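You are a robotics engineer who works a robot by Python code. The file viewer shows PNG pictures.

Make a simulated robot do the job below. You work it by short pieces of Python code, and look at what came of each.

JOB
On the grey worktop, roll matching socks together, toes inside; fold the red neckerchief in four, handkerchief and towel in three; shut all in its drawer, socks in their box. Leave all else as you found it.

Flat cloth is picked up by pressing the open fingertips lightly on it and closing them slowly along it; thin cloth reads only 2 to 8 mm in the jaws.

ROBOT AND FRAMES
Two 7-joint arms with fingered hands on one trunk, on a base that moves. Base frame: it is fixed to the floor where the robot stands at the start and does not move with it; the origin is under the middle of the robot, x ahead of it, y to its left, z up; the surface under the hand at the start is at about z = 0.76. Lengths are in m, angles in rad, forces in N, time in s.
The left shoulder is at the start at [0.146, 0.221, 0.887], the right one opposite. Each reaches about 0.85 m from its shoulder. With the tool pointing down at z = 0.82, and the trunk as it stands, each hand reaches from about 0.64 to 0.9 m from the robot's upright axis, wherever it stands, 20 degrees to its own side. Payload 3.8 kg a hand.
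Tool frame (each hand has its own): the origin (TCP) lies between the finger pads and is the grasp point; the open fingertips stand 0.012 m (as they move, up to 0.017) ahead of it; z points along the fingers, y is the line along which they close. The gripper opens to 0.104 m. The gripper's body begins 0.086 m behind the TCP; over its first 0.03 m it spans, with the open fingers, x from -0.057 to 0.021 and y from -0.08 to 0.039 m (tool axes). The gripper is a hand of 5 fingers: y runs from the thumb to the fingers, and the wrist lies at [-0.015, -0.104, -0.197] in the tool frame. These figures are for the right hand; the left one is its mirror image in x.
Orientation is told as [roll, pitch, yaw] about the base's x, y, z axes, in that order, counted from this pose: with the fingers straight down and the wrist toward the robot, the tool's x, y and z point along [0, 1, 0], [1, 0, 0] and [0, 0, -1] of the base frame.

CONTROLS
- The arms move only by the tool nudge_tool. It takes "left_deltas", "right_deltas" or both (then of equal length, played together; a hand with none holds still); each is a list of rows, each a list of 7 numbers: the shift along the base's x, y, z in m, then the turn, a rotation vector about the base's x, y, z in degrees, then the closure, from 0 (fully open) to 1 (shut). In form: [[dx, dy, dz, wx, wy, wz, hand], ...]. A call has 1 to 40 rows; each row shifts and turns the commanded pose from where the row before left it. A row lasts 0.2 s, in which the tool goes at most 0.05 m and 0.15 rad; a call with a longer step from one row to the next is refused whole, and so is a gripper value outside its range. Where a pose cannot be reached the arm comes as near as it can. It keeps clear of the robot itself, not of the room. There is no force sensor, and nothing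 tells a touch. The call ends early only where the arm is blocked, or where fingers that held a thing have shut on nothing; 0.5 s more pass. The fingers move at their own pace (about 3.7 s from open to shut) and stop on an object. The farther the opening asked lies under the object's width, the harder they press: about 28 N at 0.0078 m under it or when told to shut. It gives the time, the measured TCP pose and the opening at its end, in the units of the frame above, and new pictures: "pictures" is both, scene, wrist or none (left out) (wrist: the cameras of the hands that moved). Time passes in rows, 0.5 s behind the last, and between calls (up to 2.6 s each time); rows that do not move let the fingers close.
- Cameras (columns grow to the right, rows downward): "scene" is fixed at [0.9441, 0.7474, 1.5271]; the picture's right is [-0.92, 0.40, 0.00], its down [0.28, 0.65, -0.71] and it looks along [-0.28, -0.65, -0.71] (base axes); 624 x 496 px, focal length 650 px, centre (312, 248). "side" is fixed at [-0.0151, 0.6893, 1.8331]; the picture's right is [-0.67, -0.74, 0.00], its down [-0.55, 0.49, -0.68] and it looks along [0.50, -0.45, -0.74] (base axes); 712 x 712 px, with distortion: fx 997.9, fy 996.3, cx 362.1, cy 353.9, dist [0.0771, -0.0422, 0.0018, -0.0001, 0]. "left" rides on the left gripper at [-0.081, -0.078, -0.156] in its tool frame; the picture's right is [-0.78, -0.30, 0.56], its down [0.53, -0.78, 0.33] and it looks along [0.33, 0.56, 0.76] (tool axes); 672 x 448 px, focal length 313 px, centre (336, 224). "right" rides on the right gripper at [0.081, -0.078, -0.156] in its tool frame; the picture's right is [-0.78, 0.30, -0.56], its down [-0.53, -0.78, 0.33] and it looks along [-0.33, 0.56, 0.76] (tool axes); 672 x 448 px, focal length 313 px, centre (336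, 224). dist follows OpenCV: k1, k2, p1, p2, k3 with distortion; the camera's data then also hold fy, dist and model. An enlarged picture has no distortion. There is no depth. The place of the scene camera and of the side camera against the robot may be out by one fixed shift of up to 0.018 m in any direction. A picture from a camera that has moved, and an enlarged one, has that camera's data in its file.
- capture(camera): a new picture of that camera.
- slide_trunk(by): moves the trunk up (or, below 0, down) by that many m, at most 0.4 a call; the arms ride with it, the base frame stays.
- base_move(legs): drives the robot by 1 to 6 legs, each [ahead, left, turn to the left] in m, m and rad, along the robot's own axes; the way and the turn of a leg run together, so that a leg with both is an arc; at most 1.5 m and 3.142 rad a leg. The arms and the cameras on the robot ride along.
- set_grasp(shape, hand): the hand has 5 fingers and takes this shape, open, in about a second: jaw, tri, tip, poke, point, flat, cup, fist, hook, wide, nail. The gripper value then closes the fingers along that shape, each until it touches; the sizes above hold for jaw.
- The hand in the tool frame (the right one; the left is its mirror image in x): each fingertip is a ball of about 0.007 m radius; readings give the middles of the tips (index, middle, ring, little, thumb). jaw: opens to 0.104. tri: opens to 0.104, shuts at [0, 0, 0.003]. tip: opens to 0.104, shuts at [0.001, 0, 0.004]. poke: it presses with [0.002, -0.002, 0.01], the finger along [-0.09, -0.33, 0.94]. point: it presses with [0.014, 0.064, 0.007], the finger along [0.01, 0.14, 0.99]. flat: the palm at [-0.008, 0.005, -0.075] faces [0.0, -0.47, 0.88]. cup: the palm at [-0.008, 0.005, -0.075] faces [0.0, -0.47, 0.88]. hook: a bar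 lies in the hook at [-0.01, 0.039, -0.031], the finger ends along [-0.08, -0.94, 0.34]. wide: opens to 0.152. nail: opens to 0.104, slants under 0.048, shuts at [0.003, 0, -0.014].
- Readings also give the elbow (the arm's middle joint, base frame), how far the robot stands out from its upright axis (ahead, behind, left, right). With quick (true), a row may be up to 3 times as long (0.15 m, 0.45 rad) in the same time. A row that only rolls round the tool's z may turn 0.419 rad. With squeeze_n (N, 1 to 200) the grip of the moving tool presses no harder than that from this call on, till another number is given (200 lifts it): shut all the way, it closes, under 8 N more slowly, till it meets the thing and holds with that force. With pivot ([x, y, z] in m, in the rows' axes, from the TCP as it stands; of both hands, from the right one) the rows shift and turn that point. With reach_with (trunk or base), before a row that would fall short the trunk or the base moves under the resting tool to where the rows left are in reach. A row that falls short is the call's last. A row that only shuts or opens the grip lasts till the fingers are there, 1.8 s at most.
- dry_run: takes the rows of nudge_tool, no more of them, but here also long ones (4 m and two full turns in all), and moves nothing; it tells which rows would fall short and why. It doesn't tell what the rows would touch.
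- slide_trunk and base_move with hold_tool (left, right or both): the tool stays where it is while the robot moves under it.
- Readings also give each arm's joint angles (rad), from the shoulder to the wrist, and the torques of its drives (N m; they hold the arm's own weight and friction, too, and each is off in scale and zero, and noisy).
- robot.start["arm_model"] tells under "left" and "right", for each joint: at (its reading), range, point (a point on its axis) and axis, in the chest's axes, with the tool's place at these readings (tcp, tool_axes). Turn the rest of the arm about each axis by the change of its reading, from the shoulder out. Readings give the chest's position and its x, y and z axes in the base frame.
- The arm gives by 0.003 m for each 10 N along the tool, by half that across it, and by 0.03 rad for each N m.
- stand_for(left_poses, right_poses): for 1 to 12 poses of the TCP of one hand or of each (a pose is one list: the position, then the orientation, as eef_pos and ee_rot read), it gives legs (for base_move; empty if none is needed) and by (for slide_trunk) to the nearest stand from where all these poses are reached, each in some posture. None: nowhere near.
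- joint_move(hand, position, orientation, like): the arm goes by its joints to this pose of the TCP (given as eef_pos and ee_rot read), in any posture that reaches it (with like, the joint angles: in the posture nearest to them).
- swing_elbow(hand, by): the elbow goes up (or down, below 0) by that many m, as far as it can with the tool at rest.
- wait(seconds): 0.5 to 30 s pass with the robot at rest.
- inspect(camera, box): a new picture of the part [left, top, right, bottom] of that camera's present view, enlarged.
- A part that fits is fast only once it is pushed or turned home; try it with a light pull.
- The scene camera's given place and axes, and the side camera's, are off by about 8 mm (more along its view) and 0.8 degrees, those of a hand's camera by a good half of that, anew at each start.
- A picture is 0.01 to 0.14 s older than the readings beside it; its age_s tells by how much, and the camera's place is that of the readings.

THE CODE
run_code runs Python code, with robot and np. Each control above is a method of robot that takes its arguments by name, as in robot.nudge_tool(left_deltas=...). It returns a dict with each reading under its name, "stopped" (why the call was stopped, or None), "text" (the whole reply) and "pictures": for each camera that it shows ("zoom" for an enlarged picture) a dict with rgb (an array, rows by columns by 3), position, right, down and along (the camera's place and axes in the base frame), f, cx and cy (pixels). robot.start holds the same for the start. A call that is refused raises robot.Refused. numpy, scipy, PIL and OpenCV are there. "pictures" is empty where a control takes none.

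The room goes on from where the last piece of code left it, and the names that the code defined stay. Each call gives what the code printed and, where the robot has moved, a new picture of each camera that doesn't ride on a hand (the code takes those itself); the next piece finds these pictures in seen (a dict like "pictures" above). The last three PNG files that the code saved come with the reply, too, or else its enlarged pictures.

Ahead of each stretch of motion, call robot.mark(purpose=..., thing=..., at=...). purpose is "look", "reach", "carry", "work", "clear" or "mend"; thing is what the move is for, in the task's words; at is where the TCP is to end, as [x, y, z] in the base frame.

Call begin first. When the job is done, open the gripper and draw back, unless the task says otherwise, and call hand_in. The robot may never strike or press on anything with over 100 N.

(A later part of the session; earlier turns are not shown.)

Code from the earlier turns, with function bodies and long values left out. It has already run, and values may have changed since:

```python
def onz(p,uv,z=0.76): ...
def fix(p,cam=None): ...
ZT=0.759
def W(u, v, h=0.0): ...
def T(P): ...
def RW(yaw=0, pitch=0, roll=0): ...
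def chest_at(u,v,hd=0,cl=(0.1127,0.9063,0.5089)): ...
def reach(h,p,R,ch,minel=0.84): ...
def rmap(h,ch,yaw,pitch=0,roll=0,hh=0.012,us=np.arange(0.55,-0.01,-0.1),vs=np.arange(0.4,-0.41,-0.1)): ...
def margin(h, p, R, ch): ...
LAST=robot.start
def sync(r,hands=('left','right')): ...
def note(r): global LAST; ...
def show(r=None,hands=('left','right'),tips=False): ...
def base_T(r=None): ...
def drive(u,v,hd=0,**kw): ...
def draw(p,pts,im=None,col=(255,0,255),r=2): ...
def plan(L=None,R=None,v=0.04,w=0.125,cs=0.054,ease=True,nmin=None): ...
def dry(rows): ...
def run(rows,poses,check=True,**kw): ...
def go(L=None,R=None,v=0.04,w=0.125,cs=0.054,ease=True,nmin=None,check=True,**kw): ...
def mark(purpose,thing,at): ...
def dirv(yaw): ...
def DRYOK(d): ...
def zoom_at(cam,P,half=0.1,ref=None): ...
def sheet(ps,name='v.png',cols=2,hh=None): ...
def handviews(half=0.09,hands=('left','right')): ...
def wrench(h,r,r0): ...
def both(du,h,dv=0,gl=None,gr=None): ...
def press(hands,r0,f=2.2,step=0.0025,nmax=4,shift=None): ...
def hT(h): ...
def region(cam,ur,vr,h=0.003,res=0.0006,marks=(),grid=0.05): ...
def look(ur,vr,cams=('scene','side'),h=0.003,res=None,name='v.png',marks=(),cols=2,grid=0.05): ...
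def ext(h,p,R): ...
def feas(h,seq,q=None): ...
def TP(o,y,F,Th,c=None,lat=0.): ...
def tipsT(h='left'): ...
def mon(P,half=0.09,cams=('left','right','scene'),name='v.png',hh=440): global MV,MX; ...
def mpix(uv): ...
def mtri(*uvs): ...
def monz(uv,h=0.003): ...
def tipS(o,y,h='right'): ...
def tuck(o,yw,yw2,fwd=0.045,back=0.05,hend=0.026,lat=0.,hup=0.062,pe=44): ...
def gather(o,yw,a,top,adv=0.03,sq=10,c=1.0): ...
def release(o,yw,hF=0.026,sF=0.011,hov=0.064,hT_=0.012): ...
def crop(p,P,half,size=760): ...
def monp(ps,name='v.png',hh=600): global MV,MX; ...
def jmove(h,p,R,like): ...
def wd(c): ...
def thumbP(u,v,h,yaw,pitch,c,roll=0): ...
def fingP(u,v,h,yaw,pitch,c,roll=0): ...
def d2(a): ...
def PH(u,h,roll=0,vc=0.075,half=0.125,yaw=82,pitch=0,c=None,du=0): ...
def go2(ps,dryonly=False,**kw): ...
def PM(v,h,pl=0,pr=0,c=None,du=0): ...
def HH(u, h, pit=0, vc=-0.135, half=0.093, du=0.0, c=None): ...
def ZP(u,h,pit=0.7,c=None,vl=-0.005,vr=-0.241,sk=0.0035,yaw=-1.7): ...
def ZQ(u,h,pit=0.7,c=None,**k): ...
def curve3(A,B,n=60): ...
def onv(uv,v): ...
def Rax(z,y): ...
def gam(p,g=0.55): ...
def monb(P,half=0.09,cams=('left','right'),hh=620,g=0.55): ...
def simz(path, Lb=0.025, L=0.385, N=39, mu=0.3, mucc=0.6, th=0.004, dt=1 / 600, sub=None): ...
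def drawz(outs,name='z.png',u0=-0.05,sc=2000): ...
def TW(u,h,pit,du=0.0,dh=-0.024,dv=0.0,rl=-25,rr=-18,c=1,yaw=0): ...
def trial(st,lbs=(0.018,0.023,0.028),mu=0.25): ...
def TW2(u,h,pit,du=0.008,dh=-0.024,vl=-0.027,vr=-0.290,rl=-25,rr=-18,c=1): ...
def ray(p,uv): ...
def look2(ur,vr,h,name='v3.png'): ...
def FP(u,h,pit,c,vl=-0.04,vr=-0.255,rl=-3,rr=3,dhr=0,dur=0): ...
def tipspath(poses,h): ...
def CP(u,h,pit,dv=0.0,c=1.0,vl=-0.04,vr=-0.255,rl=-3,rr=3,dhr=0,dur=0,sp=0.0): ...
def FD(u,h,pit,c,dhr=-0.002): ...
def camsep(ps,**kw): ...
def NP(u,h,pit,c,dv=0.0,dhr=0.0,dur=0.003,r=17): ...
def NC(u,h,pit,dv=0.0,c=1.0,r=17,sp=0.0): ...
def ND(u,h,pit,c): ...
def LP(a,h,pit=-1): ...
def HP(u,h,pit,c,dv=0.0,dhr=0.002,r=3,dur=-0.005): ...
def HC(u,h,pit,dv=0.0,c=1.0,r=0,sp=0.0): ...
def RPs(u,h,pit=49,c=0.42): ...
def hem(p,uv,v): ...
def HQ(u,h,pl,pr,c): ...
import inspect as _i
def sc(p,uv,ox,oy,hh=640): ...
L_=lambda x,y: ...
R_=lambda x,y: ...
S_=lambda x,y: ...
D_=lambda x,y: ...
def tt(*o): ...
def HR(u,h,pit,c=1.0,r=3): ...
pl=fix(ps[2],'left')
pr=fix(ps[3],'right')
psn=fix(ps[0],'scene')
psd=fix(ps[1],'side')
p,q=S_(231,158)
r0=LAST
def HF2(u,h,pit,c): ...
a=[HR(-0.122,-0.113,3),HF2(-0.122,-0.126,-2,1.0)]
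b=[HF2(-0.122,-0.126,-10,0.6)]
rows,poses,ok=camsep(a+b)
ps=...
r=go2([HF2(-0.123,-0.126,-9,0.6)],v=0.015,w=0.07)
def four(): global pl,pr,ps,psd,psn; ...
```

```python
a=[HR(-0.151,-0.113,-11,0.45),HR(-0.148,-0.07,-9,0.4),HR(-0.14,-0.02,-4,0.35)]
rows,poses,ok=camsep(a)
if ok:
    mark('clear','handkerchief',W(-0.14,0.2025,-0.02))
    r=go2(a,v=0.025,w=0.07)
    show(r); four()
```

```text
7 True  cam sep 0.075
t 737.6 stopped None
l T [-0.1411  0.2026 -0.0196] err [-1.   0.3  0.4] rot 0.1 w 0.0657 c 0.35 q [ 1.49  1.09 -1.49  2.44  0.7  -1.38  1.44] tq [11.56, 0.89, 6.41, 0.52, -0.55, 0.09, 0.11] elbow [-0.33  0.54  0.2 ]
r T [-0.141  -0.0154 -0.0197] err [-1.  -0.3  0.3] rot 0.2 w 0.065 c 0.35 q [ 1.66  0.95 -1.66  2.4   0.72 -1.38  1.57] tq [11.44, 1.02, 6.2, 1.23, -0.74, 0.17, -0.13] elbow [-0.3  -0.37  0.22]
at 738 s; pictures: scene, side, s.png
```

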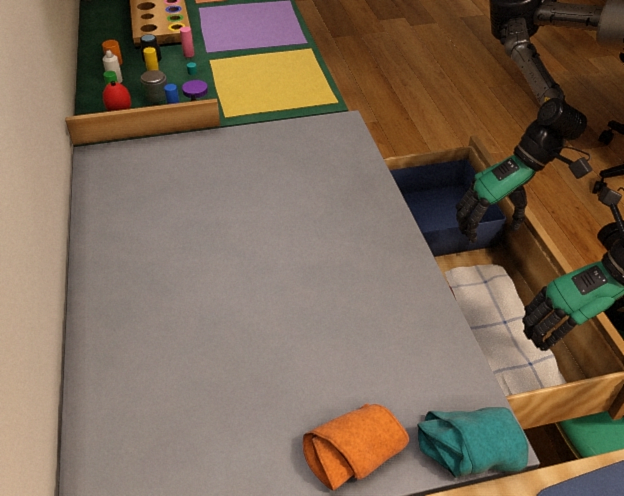

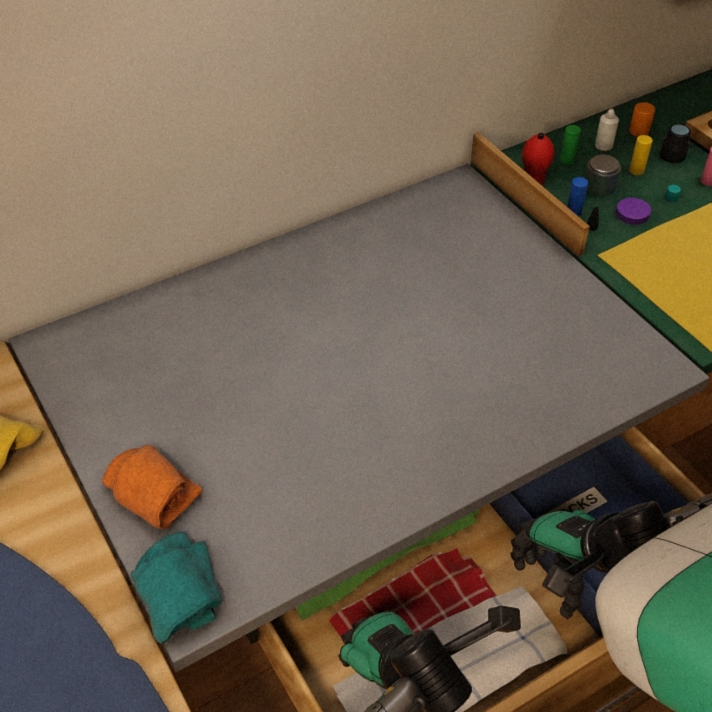

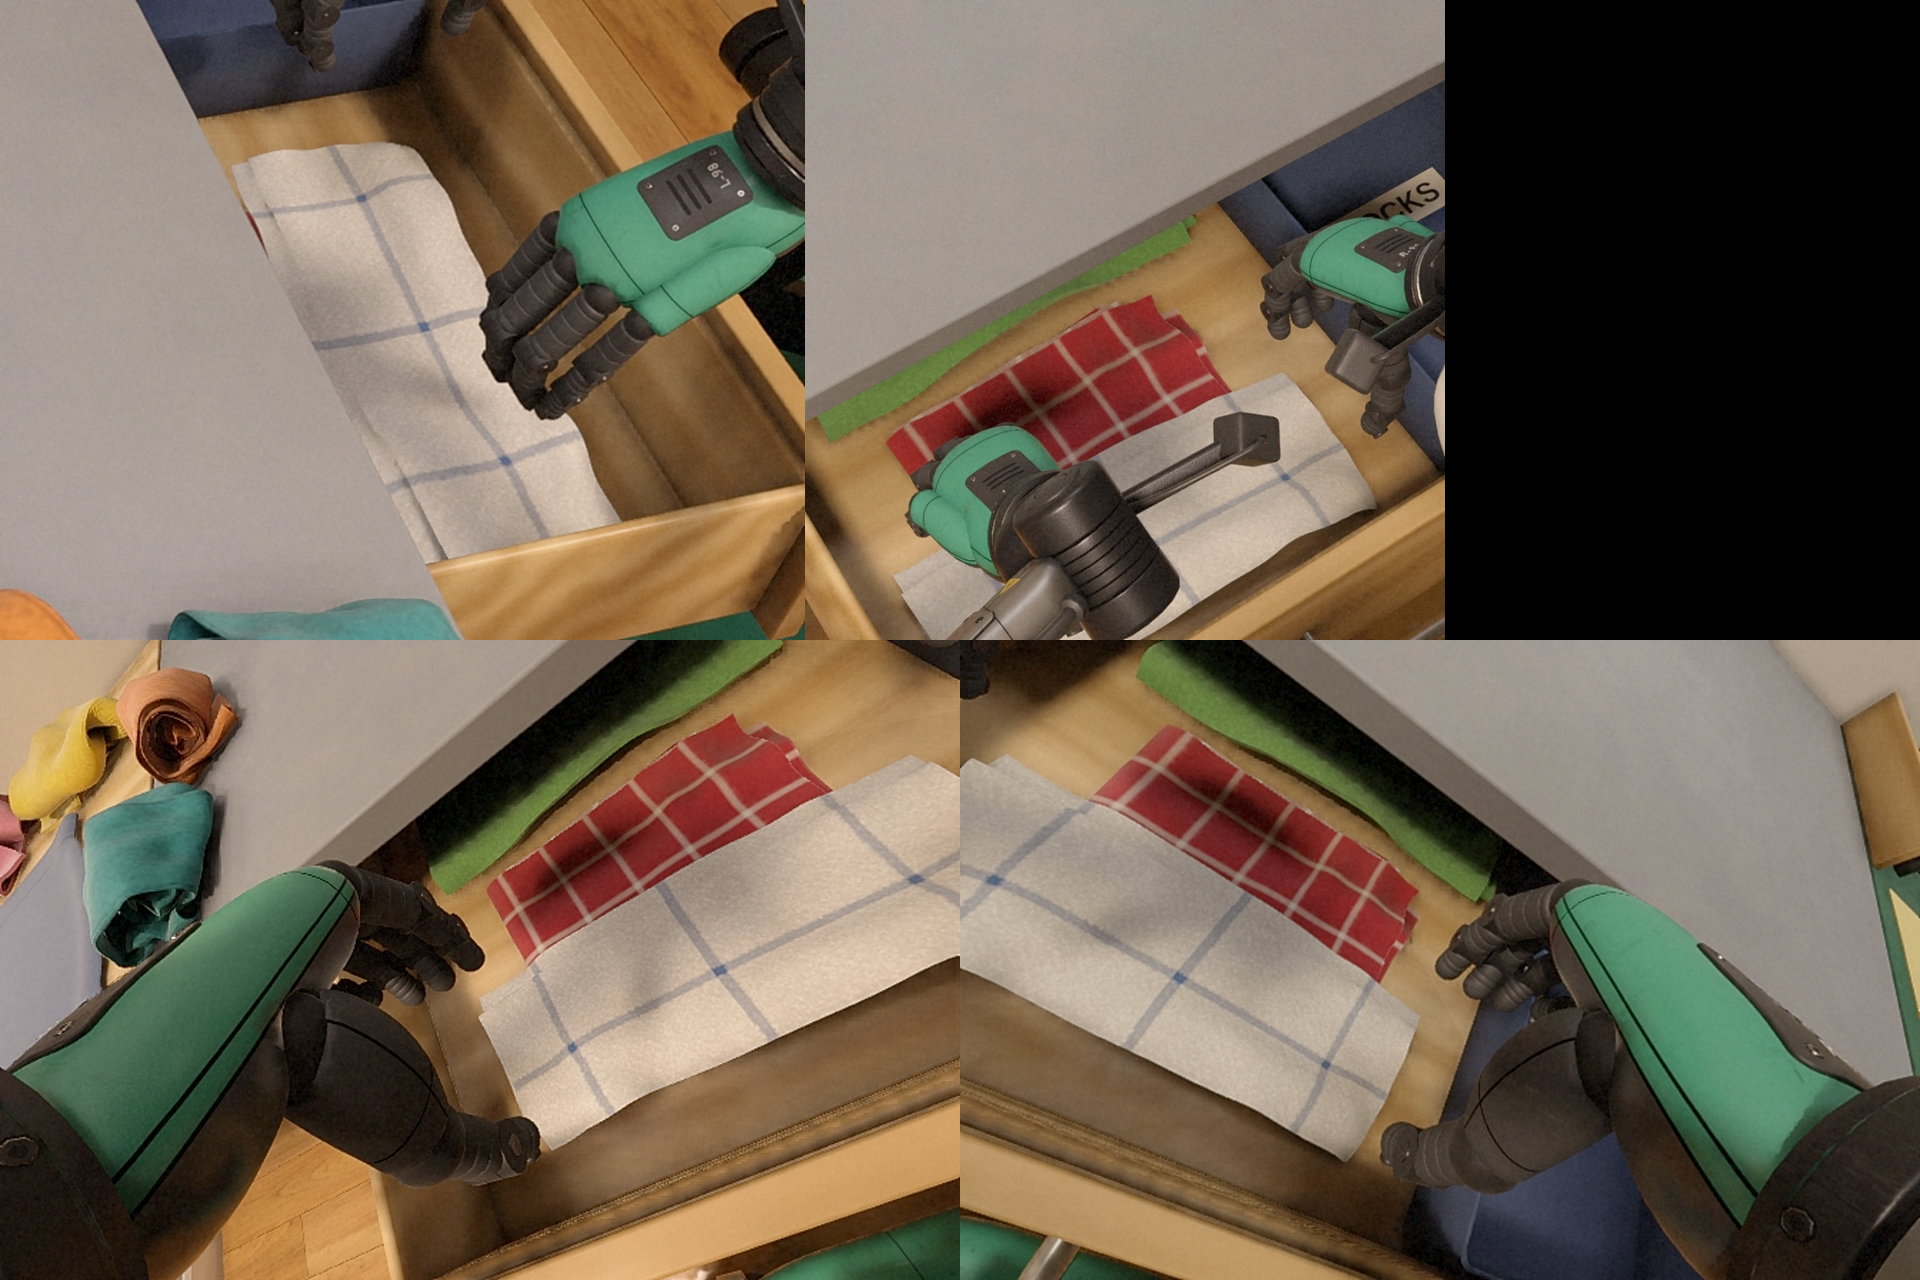

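```python
look((-0.03,0.33),(0.25,0.47),cams=('scene','side'),h=0.025,name='o.png')
monb(W(0.15,0.36,0.02),0.16,cams=('scene','side','left'),g=0.8)
```

```text
at 738 s; pictures: o.png, v.png
```

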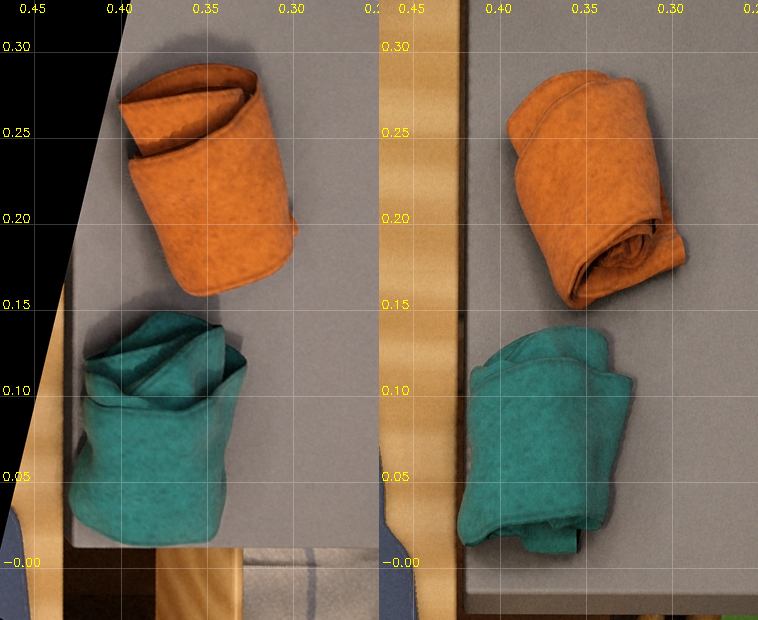

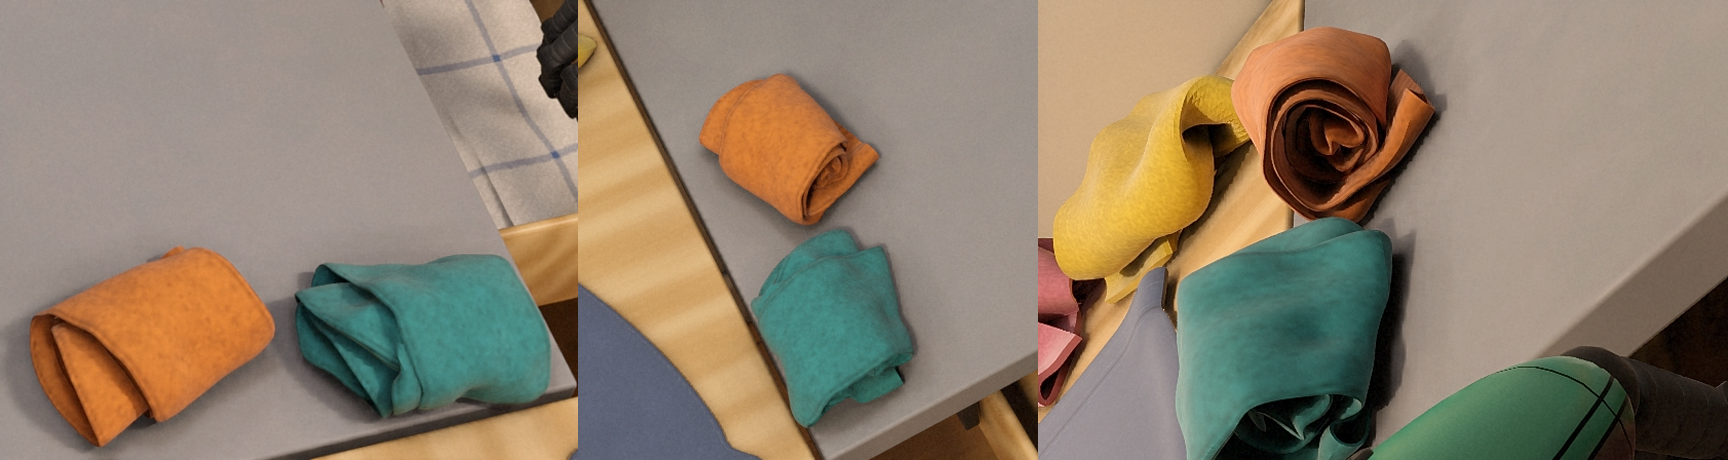

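```python
DU=0.099
def LP(u,v,h,yaw,pit,roll,c,du=0.0): return (W(u-du,v,h),RW(yaw,pit,roll),c)
pre=[LP(-0.09,0.25,0.07,-30,0,5,0.2),LP(0.03,0.32,0.11,-65,0,16,0.0)]
park=[(W(-0.15,-0.07,0.03),RW(5,0,4),0.35),(W(-0.19,-0.41,0.05),RW(10,10,0),0.6)]
def dr(L=None,R=None,**kw):
    rows,poses=plan(L,R,kw.get('v',0.045),kw.get('w',0.14))
    n=len(list(rows.values())[0]) 
    try:
        d=dry(rows); print(n,DRYOK(d),'' if DRYOK(d) else d['text'][:700]); return d
    except Exception as e: print(n,'refused',e)
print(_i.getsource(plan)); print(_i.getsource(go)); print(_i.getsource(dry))
for tilt in (10,15,20,25):
    print(tilt,end=' '); dr(pre+[LP(0.215,0.35,0.07,-74,0,tilt,0,DU),LP(0.217,0.35,0.018,-74,0,tilt,0,DU)],park)
```

```text
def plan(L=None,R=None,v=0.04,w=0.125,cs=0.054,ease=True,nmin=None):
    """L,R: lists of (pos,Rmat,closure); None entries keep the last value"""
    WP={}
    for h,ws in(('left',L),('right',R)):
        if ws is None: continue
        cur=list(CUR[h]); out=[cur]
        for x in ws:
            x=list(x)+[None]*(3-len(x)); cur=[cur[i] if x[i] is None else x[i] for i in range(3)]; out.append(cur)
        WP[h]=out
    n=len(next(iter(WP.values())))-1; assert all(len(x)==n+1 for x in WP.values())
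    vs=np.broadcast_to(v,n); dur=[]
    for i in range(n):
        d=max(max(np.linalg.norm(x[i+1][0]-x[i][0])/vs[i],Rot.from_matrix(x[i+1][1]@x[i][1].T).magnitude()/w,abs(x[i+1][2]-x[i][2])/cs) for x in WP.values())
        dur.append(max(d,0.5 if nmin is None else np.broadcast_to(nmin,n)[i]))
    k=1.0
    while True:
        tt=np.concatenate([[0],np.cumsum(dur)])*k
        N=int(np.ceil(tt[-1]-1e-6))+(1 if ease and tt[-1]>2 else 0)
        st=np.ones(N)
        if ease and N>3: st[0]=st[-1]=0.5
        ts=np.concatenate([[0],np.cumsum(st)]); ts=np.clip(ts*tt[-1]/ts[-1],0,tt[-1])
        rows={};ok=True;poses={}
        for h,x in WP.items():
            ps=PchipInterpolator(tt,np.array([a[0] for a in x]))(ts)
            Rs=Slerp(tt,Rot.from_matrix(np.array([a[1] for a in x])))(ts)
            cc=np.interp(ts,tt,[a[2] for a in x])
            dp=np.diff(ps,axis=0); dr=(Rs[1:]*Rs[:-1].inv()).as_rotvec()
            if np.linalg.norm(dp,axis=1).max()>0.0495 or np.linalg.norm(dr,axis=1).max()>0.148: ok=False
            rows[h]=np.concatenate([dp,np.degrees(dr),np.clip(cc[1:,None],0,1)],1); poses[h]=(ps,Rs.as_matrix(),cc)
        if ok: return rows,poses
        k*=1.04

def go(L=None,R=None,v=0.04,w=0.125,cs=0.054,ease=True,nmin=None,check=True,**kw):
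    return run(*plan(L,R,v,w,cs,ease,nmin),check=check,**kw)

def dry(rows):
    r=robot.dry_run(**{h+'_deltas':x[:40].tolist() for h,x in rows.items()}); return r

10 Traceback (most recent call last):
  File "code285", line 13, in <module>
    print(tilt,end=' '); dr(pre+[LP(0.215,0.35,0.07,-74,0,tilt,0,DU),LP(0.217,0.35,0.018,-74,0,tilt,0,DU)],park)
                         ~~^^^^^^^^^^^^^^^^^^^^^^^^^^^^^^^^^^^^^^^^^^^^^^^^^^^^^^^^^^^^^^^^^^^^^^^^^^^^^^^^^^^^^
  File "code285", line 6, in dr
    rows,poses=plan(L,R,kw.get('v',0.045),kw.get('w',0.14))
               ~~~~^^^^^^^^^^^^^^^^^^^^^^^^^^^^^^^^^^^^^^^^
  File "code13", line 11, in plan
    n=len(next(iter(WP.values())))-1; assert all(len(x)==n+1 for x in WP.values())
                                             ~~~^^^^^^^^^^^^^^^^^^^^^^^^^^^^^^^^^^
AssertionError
at 738 s; pictures: none, as the robot has not moved
```

```python
for tilt in (10,15,20,25):
    print(tilt,end=' '); dr(pre+[LP(0.215,0.35,0.07,-74,0,tilt,0,DU),LP(0.217,0.35,0.018,-74,0,tilt,0,DU)],park+[park[-1]]*2)
print('place')
for (u,yaw,tilt) in [(-0.02,-80,22),(-0.15,-90,0),(-0.15,-90,10)]:
    dr([LP(-0.1,0.15,0.06,-45,0,10,0.35),LP(u-0.04,-0.2,0.05,yaw,0,tilt,0.35,DU),LP(u,-0.18,-0.12,yaw,0,tilt,0.35,DU)],[park[0],park[1],park[1]])
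```

```text
10 20 False right hand would fall short: row 5, 6, 7, 8, 9, 10, 11, 12, 13, 14, 15 (row 5: joint 4 at its end (1 is at the shoulder); short by 0.017 m and 0.017 rad; another posture of the arm reaches the last pose; with reach_with the robot looks for a place from which the rows are in reach)
left fingertips at the last pose, as now bent (base frame): [[0.629, 0.368, 0.772], [0.647, 0.37, 0.775], [0.663, 0.371, 0.781], [0.674, 0.37, 0.797], [0.628, 0.449, 0.774]]
right fingertips at the last pose, as now bent (base frame): [[0.233, -0.279, 0.812], [0.233, -0.296, 0.812], [0.233, -0.313, 0.817], [0.229, -0.326, 0.827], [0.153, -0.284, 0.799]]
15 20 False right hand would fall short: row 5, 6, 7, 8, 9, 10, 11, 12, 13, 14, 15 (row 5: joint 4 at its end (1 is at the shoulder); short by 0.017 m and 0.017 rad; another posture of the arm reaches the last pose; with reach_with the robot looks for a place from which the rows are in reach)
left fingertips at the last pose, as now bent (base frame): [[0.629, 0.368, 0.772], [0.647, 0.37, 0.776], [0.662, 0.37, 0.784], [0.673, 0.369, 0.801], [0.628, 0.449, 0.774]]
right fingertips at the last pose, as now bent (base frame): [[0.233, -0.279, 0.812], [0.233, -0.296, 0.812], [0.233, -0.313, 0.817], [0.229, -0.326, 0.827], [0.153, -0.284, 0.799]]
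20 20 False right hand would fall short: row 5, 6, 7, 8, 9, 10, 11, 12, 13, 14, 15 (row 5: joint 4 at its end (1 is at the shoulder); short by 0.017 m and 0.017 rad; another posture of the arm reaches the last pose; with reach_with the robot looks for a place from which the rows are in reach)
left fingertips at the last pose, as now bent (base frame): [[0.63, 0.368, 0.771], [0.647, 0.37, 0.777], [0.662, 0.37, 0.786], [0.67, 0.369, 0.804], [0.628, 0.449, 0.774]]
right fingertips at the last pose, as now bent (base frame): [[0.233, -0.279, 0.812], [0.233, -0.296, 0.812], [0.233, -0.313, 0.817], [0.229, -0.326, 0.827], [0.153, -0.284, 0.799]]
25 20 False right hand would fall short: row 5, 6, 7, 8, 9, 10, 11, 12, 13, 14, 15 (row 5: joint 4 at its end (1 is at the shoulder); short by 0.017 m and 0.017 rad; another posture of the arm reaches the last pose; with reach_with the robot looks for a place from which the rows are in reach)
left fingertips at the last pose, as now bent (base frame): [[0.631, 0.368, 0.771], [0.647, 0.37, 0.778], [0.661, 0.37, 0.788], [0.668, 0.369, 0.807], [0.628, 0.449, 0.774]]
right fingertips at the last pose, as now bent (base frame): [[0.233, -0.279, 0.812], [0.233, -0.296, 0.812], [0.233, -0.313, 0.817], [0.229, -0.326, 0.827], [0.153, -0.284, 0.799]]
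place
24 False left hand would fall short: row 15, 16, 17, 18 (row 15: the arm would meet the other arm; short by 0.025 m and 0.035 rad; the last pose is in reach with the trunk moved by 0.05 m; with reach_with the robot looks for a place from which the rows are in reach)
right hand would fall short: row 7, 8, 9, 10, 11, 12, 13, 14, 15, 16, 17, 18 (row 7: joint 4 at its end (1 is at the shoulder); short by 0.012 m and 0.017 rad; another posture of the arm reaches the last pose; with reach_with the robot looks for a place from which the rows are in reach)
left fingertips at the last pose, as now bent (base frame): [[0.299, -0.11, 0.633], [0.315, -0.11, 0.64], [0.33, -0.111, 0.649], [0.338, -0.113, 0.667], [
26 False left hand would fall short: row 16, 17, 18 (row 16: the arm would meet the other arm; short by 0.017 m and 0.017 rad; the last pose is in reach with the trunk moved by 0.05 m; with reach_with the robot looks for a place from which the rows are in reach)
right hand would fall short: row 7, 8, 9, 10, 11, 12, 13, 14, 15, 16, 17, 18, 19 (row 7: joint 4 at its end (1 is at the shoulder); short by 0.011 m and 0.017 rad; another posture of the arm reaches the last pose; with reach_with the robot looks for a place from which the rows are in reach)
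left fingertips at the last pose, as now bent (base frame): [[0.162, -0.085, 0.635], [0.18, -0.089, 0.635], [0.196, -0.093, 0.638], [0.21, -0.097, 0.652],
26 False left hand would fall short: row 16, 17, 18 (row 16: the arm would meet the other arm; short by 0.014 m and 0.017 rad; another posture of the arm reaches the last pose; with reach_with the robot looks for a place from which the rows are in reach)
right hand would fall short: row 7, 8, 9, 10, 11, 12, 13, 14, 15, 16, 17, 18, 19 (row 7: joint 4 at its end (1 is at the shoulder); short by 0.011 m and 0.017 rad; another posture of the arm reaches the last pose; with reach_with the robot looks for a place from which the rows are in reach)
left fingertips at the last pose, as now bent (base frame): [[0.163, -0.086, 0.634], [0.18, -0.089, 0.637], [0.196, -0.093, 0.643], [0.207, -0.097, 0.66], [0.184,
at 738 s; pictures: scene, side
```

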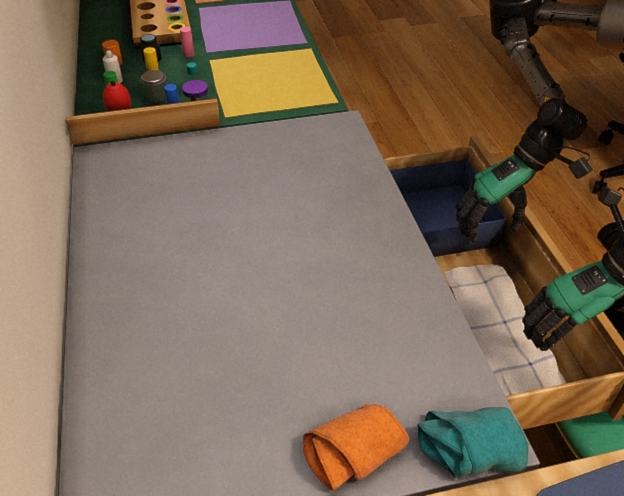

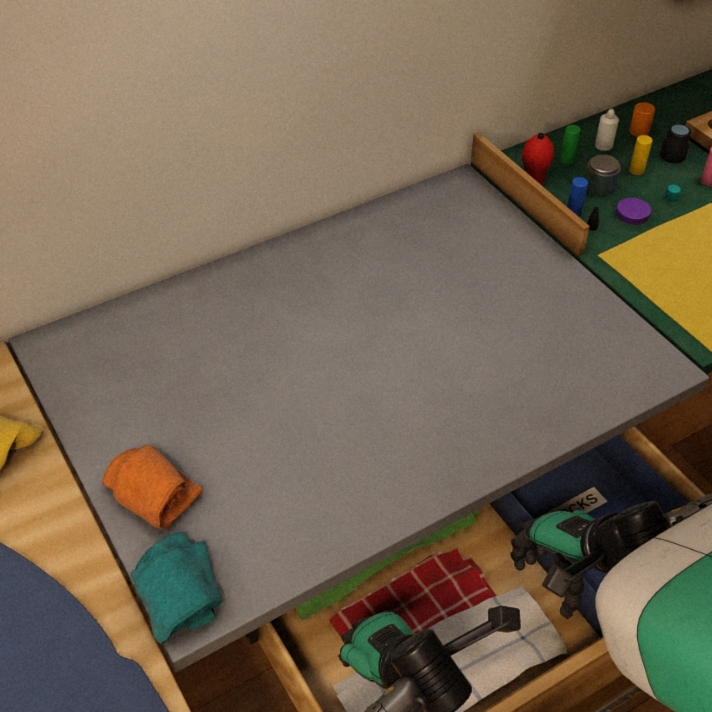

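```python
park=[(W(-0.10,-0.09,0.02),RW(0,2,4),0.4),(W(-0.095,-0.28,0.03),RW(-10,5,2),0.5),(W(-0.2,-0.52,0.03),RW(-30,10,0),0.6)]
pre=[LP(-0.105,0.225,0.035,-15,-2,0,0.28),LP(-0.05,0.28,0.095,-45,0,10,0.12),LP(0.04,0.325,0.11,-68,0,17,0.0)]
dr(pre+[LP(0.205,0.347,0.075,-74,0,18,0,DU),LP(0.217,0.35,0.018,-74,0,18,0,DU)],park+[park[-1]]*2)
print('place')
for (u,yaw,tilt) in [(-0.03,-80,18),(-0.15,-90,0),(-0.15,-90,10)]:
    dr([LP(-0.1,0.2,0.06,-25,0,5,0.35),LP(-0.1,0.15,0.06,-45,0,10,0.35),LP(-0.1,0.1,0.06,-60,0,10,0.35),LP(min(u,-0.08),-0.2,0.03,yaw,0,tilt,0.35,DU),LP(u,-0.18,-0.12,yaw,0,tilt,0.35,DU)],park+[park[-1]]*2)
```

```text
20 True 
place
32 True 
33 True 
33 True
at 738 s; pictures: scene, side
```

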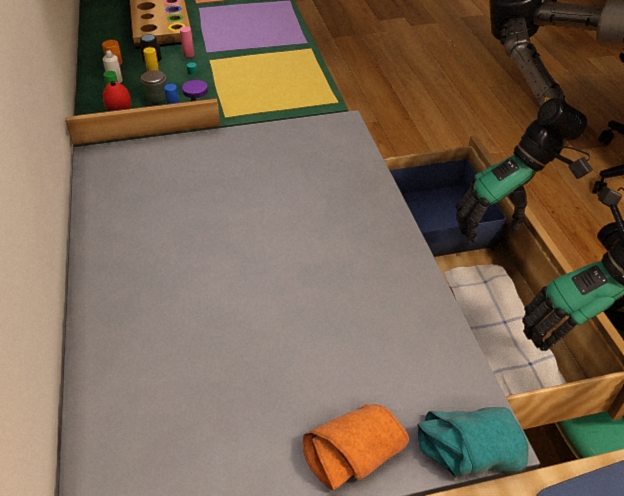

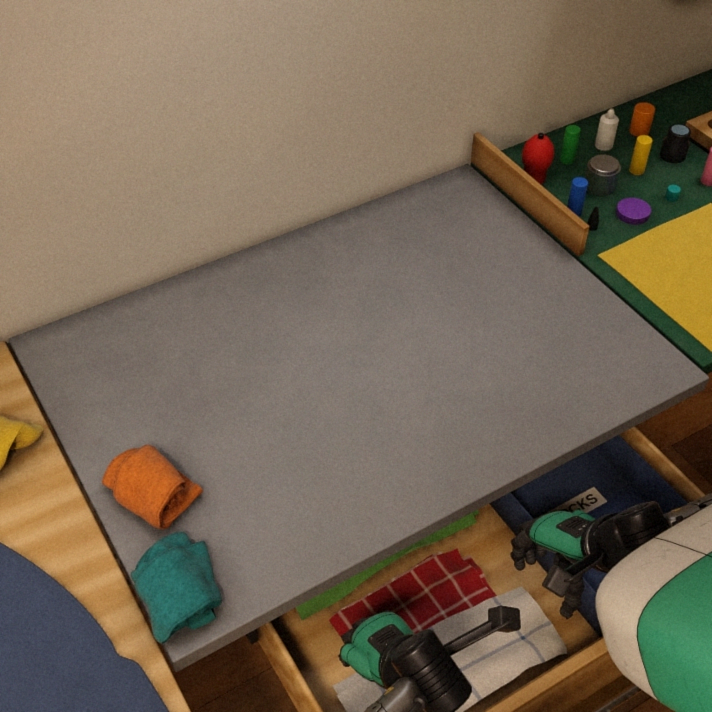

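```python
p=fix(robot.capture(camera='scene')['pictures']['scene'],'scene')
for uv in [(606,135),(600,187)]: print('caster',T(onz(p,uv,0.03)).round(3))
mark('reach','orange socks',W(0.217,0.35,0.018))
r=go(L=pre,R=park,v=0.045,w=0.14)
show(r)
if r['stopped'] is None:
    r=drive(-0.481,0.0785,0)
    print(base_T(LAST)); show(LAST)
monb(W(0.2,0.35,0.02),0.14,cams=('scene','side','left'),g=0.8)
```

```text
caster [-1.268 -1.096 -0.729]
caster [-1.07  -0.808 -0.729]
t 741.0 stopped None
l T [0.0398 0.3255 0.1099] err [-0.2  0.5 -0.1] rot 0.2 w 0.0977 c 0.00 q [ 1.74  1.13 -1.29  1.69  1.73 -1.07 -0.77] tq [15.56, 1.09, 9.29, -0.77, 0.09, 0.7, 0.18] elbow [-0.33  0.55  0.25]
r T [-0.2008 -0.5197  0.0299] err [-0.7  0.4 -0.1] rot 0.3 w 0.0426 c 0.60 q [ 1.73  2.24 -1.67  2.1   1.04 -0.61  0.69] tq [0.48, 1.92, 7.58, 0.08, -0.49, 0.59, -0.02] elbow [-0.64 -0.39  0.28]
leg [0.098 0.001 0.   ] base (array([-0.4758,  0.0762]), np.float64(-0.17783187138098236)) None
(array([-0.4758,  0.0762]), np.float64(-0.17783187138098236))
t 742.9 stopped None
l T [0.1378 0.3254 0.1091] err [0. 0. 0.] rot 0.0 w 0.0977 c 0.00 q [ 1.74  1.13 -1.29  1.69  1.73 -1.06 -0.77] tq [15.64, 0.94, 9.22, -1.01, 0.15, 0.58, 0.1] elbow [-0.23  0.55  0.25]
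r T [-0.1028 -0.5195  0.0303] err [0. 0. 0.] rot 0.0 w 0.0426 c 0.60 q [ 1.73  2.24 -1.67  2.1   1.04 -0.61  0.69] tq [0.77, 2.81, 7.85, -0.12, -0.34, 0.59, -0.11] elbow [-0.54 -0.39  0.28]
at 743 s; pictures: scene, side, v.png
```

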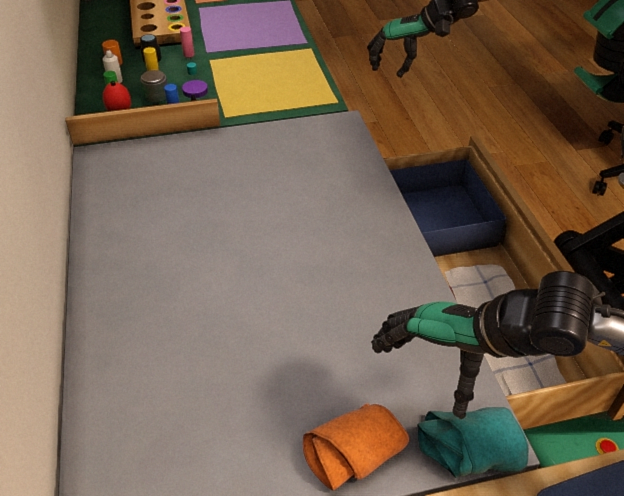

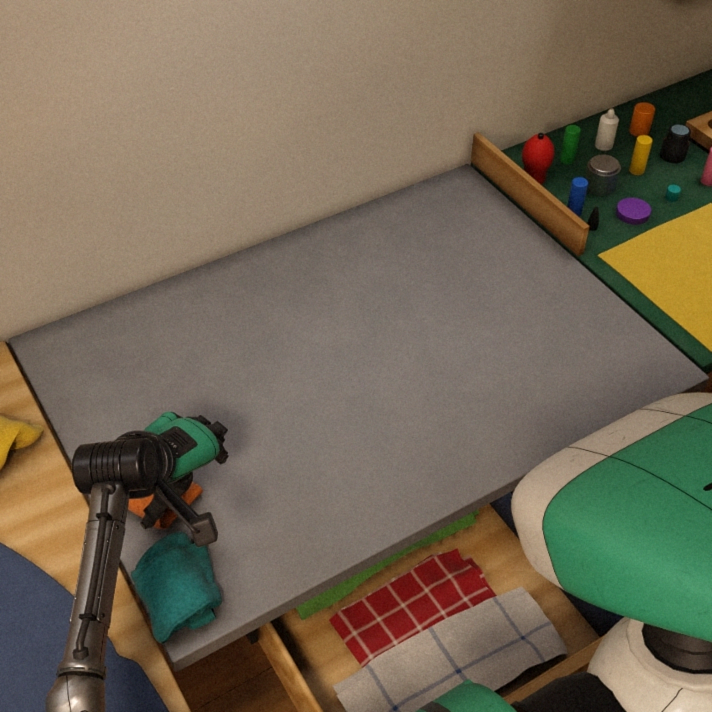

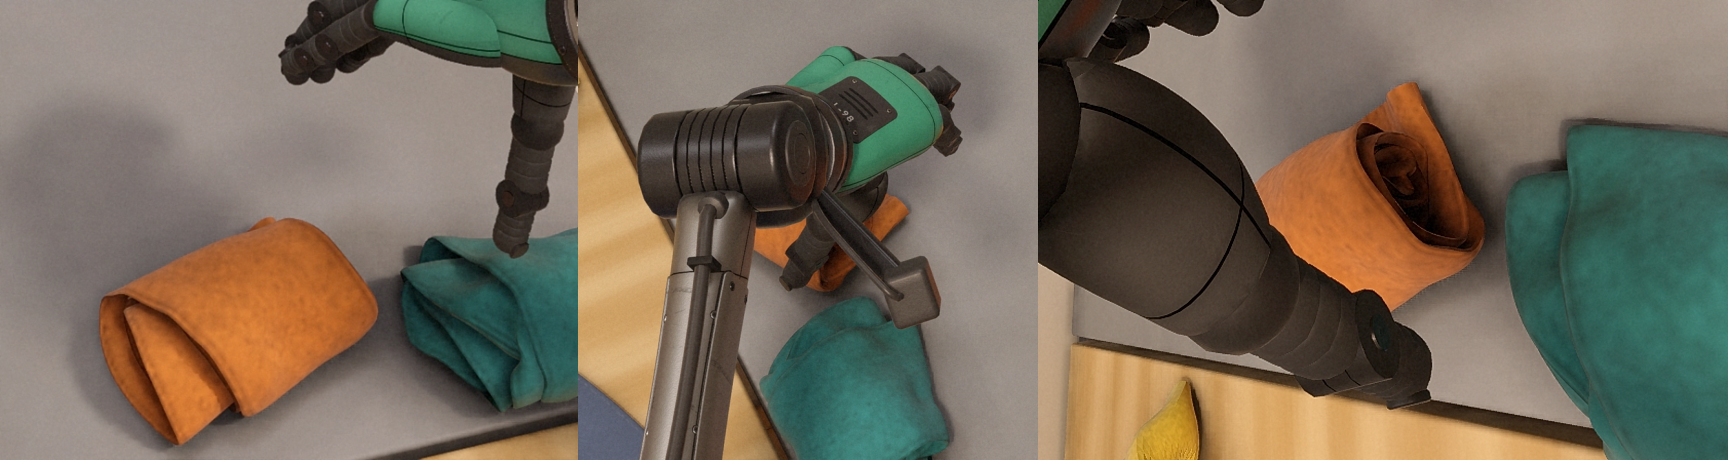

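```python
mark('reach','orange socks',W(0.214,0.346,0.019))
r=go(L=[LP(0.205,0.344,0.078,-74,0,18,0),LP(0.214,0.346,0.019,-74,0,18,0)],v=0.035)
show(r,('left',))
monb(W(0.21,0.35,0.02),0.12,cams=('scene','side','left'),g=0.8)
```

```text
t 745.1 stopped None
l T [0.2136 0.3453 0.0195] err [-0.5 -0.6  0.5] rot 0.2 w 0.0977 c 0.00 q [ 1.61  0.89 -1.3   1.22  1.83 -1.01 -1.21] tq [17.64, 1.84, 8.43, 0.2, 0.21, 0.57, 0.15] elbow [-0.18  0.51  0.22]
at 746 s; pictures: scene, side, v.png
```

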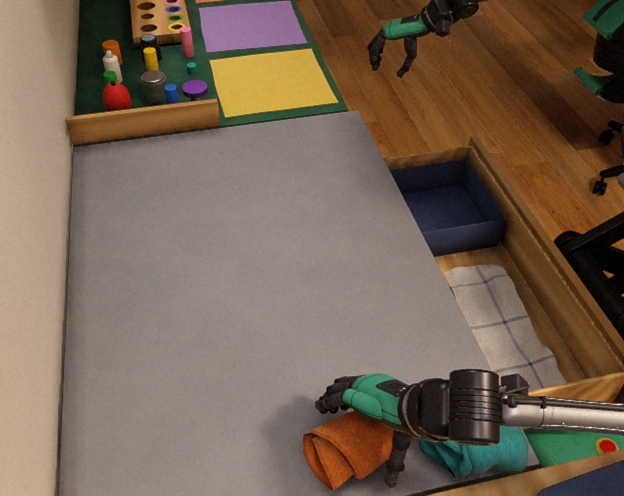

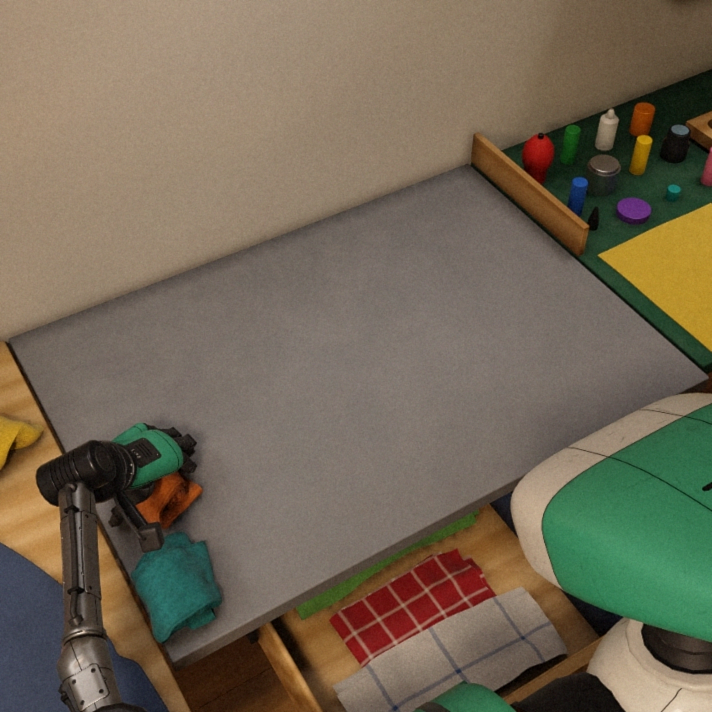

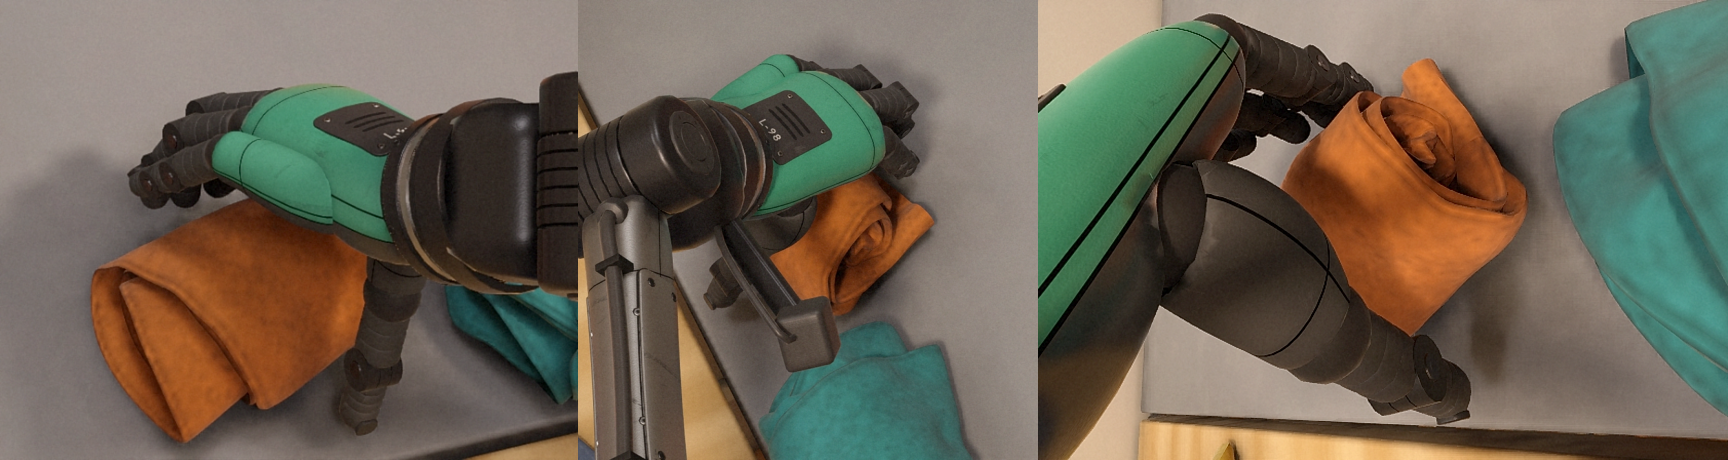

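```python
r=go(L=[LP(0.214,0.346,0.0185,-74,0,18,0.57)],squeeze_n=7)
show(r,('left',))
mark('carry','orange socks',W(-0.04,-0.18,-0.12))
r=go(L=[LP(0.205,0.338,0.06,-74,0,18,0.57),LP(0.17,0.29,0.105,-75,0,18,0.57)],v=0.03)
show(r,('left',))
monb(W(0.17,0.29,0.09),0.11,cams=('scene','side','left'),g=0.8)
```

```text
t 753.2 stopped None
l T [0.2134 0.3454 0.0195] err [-0.7 -0.5  1. ] rot 0.2 w 0.0433 c 0.57 q [ 1.61  0.89 -1.3   1.22  1.83 -1.01 -1.21] tq [17.96, 1.49, 8.43, -0.18, 0.23, 0.44, 0.12] elbow [-0.18  0.51  0.22]
t 754.7 stopped None
l T [0.1688 0.2895 0.1063] err [-1.3 -0.2  1.3] rot 0.4 w 0.0448 c 0.57 q [ 1.74  0.97 -1.29  1.54  1.75 -1.08 -0.9 ] tq [16.94, 0.24, 9.13, -0.98, 0.2, 0.58, 0.1] elbow [-0.2   0.52  0.24]
at 755 s; pictures: scene, side, v.png
```

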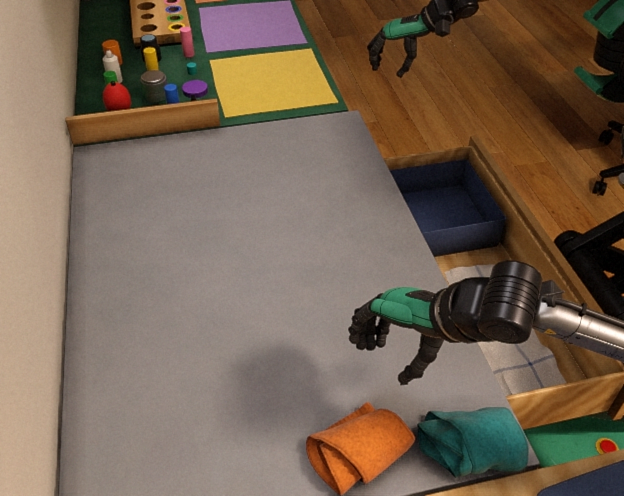

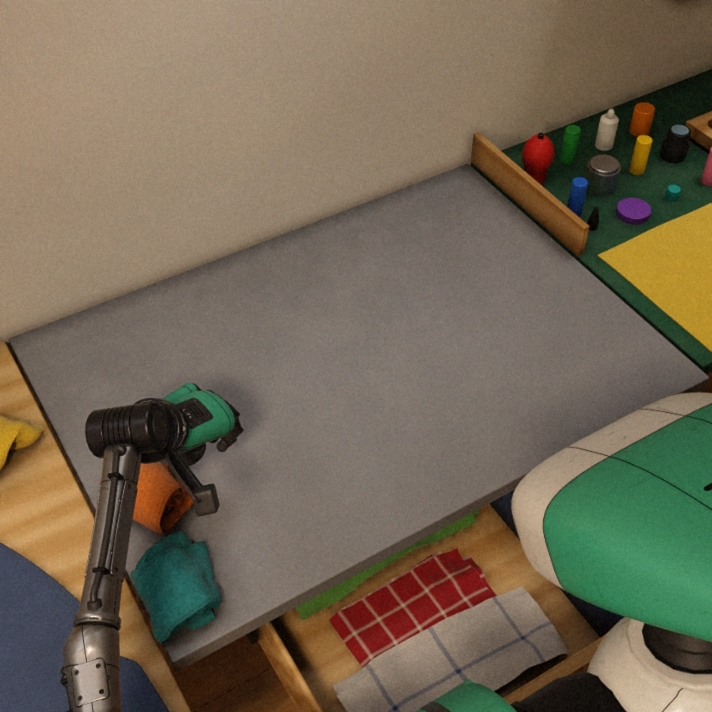

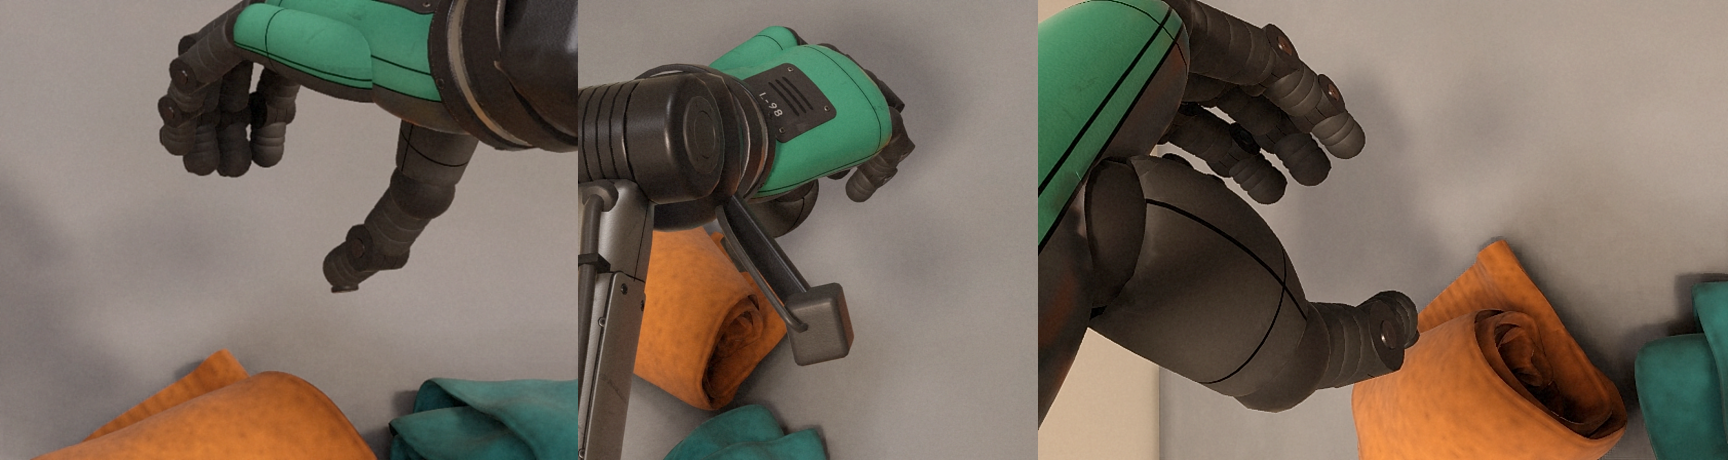

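```python
look((0.1,0.33),(0.26,0.45),cams=('scene','side','left'),h=0.025,name='o.png',cols=3,grid=0.025)
monb(W(0.21,0.355,0.02),0.09,cams=('scene','side','left'),g=0.8)
```

```text
at 755 s; pictures: o.png, v.png
```

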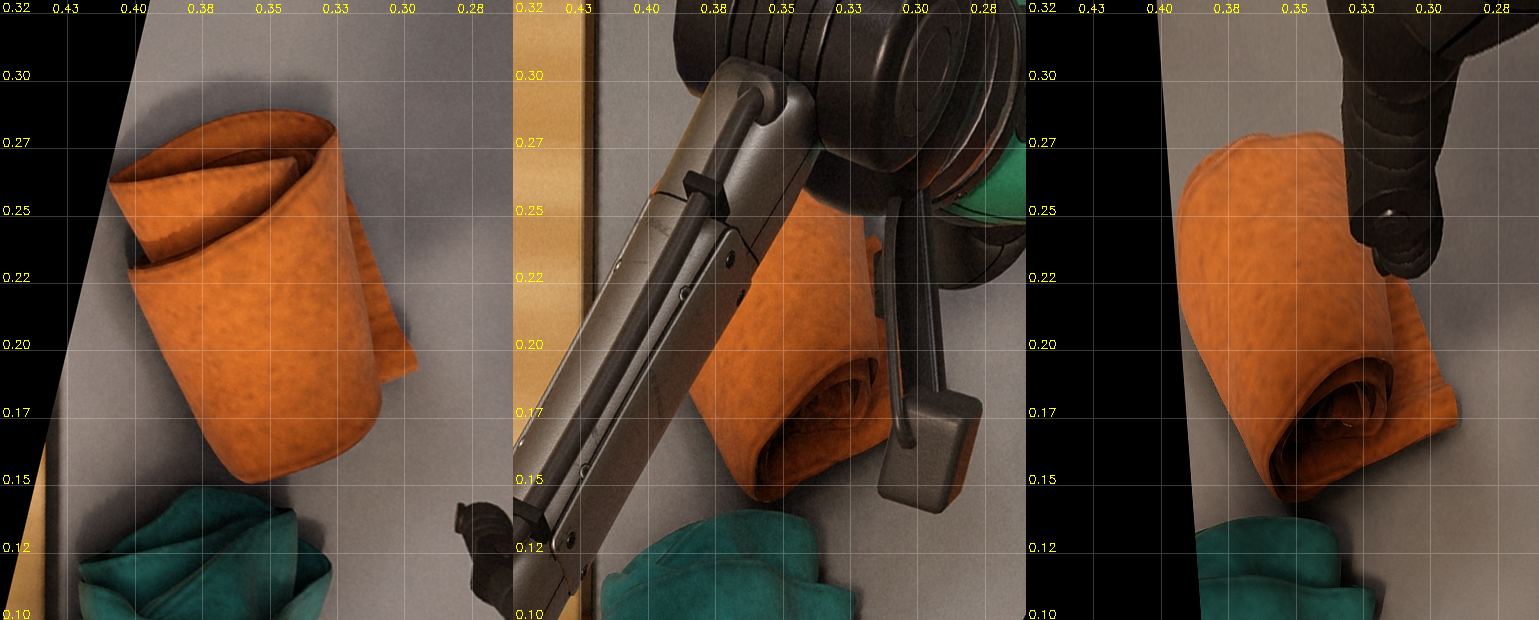

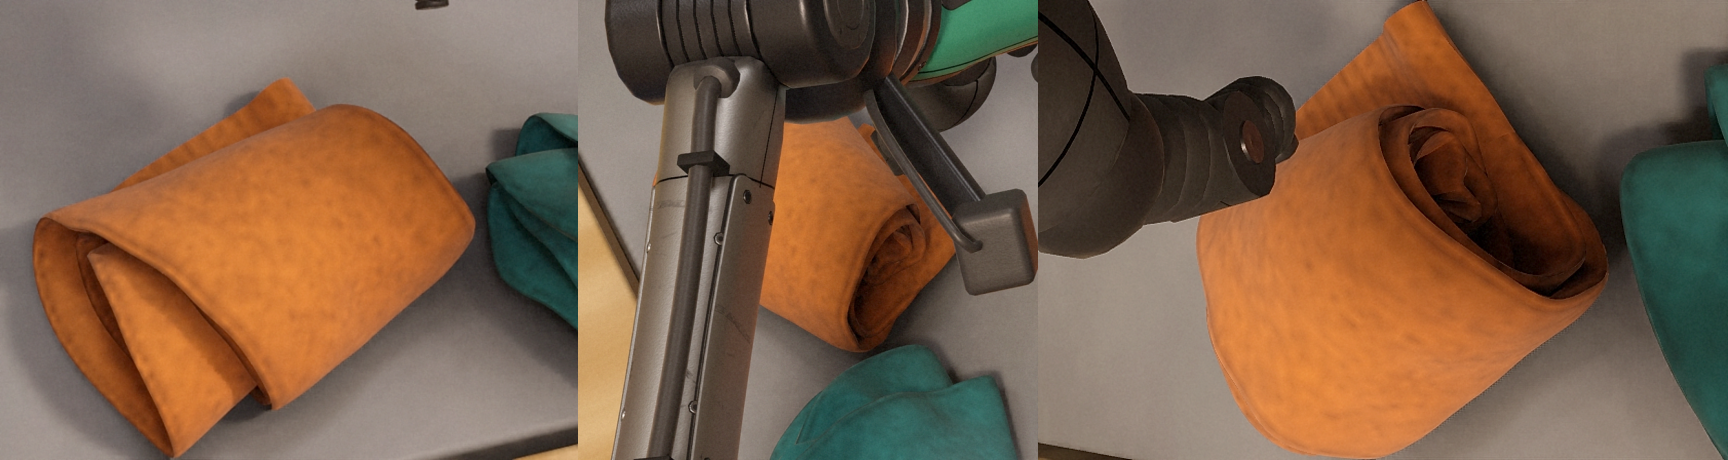

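```python
mark('mend','orange socks',W(0.21,0.349,0.02))
r=go(L=[LP(0.2,0.345,0.095,-71,0,14,0.1),LP(0.206,0.348,0.065,-71,0,14,0.02),LP(0.21,0.349,0.0195,-71,0,14,0.02)],v=0.03,squeeze_n=12)
show(r,('left',))
r=go(L=[LP(0.21,0.349,0.0195,-71,0,14,0.79)],squeeze_n=9)
show(r,('left',))
monb(W(0.21,0.35,0.03),0.1,cams=('scene','side','left'),g=0.8)
```

```text
t 758.4 stopped None
l T [0.2099 0.3488 0.0203] err [-0.1 -0.2  0.8] rot 0.3 w 0.1034 c 0.02 q [ 1.62  0.87 -1.3   1.18  1.83 -1.05 -1.14] tq [18.63, 1.99, 8.12, 0.17, 0.24, 0.51, 0.16] elbow [-0.18  0.5   0.22]
t 763.9 stopped None
l T [0.2098 0.3488 0.0208] err [-0.2 -0.2  1.3] rot 0.3 w 0.0236 c 0.79 q [ 1.62  0.87 -1.3   1.18  1.83 -1.05 -1.14] tq [17.95, 1.66, 7.93, 0.16, 0.25, 0.4, 0.12] elbow [-0.18  0.5   0.22]
at 764 s; pictures: scene, side, v.png
```

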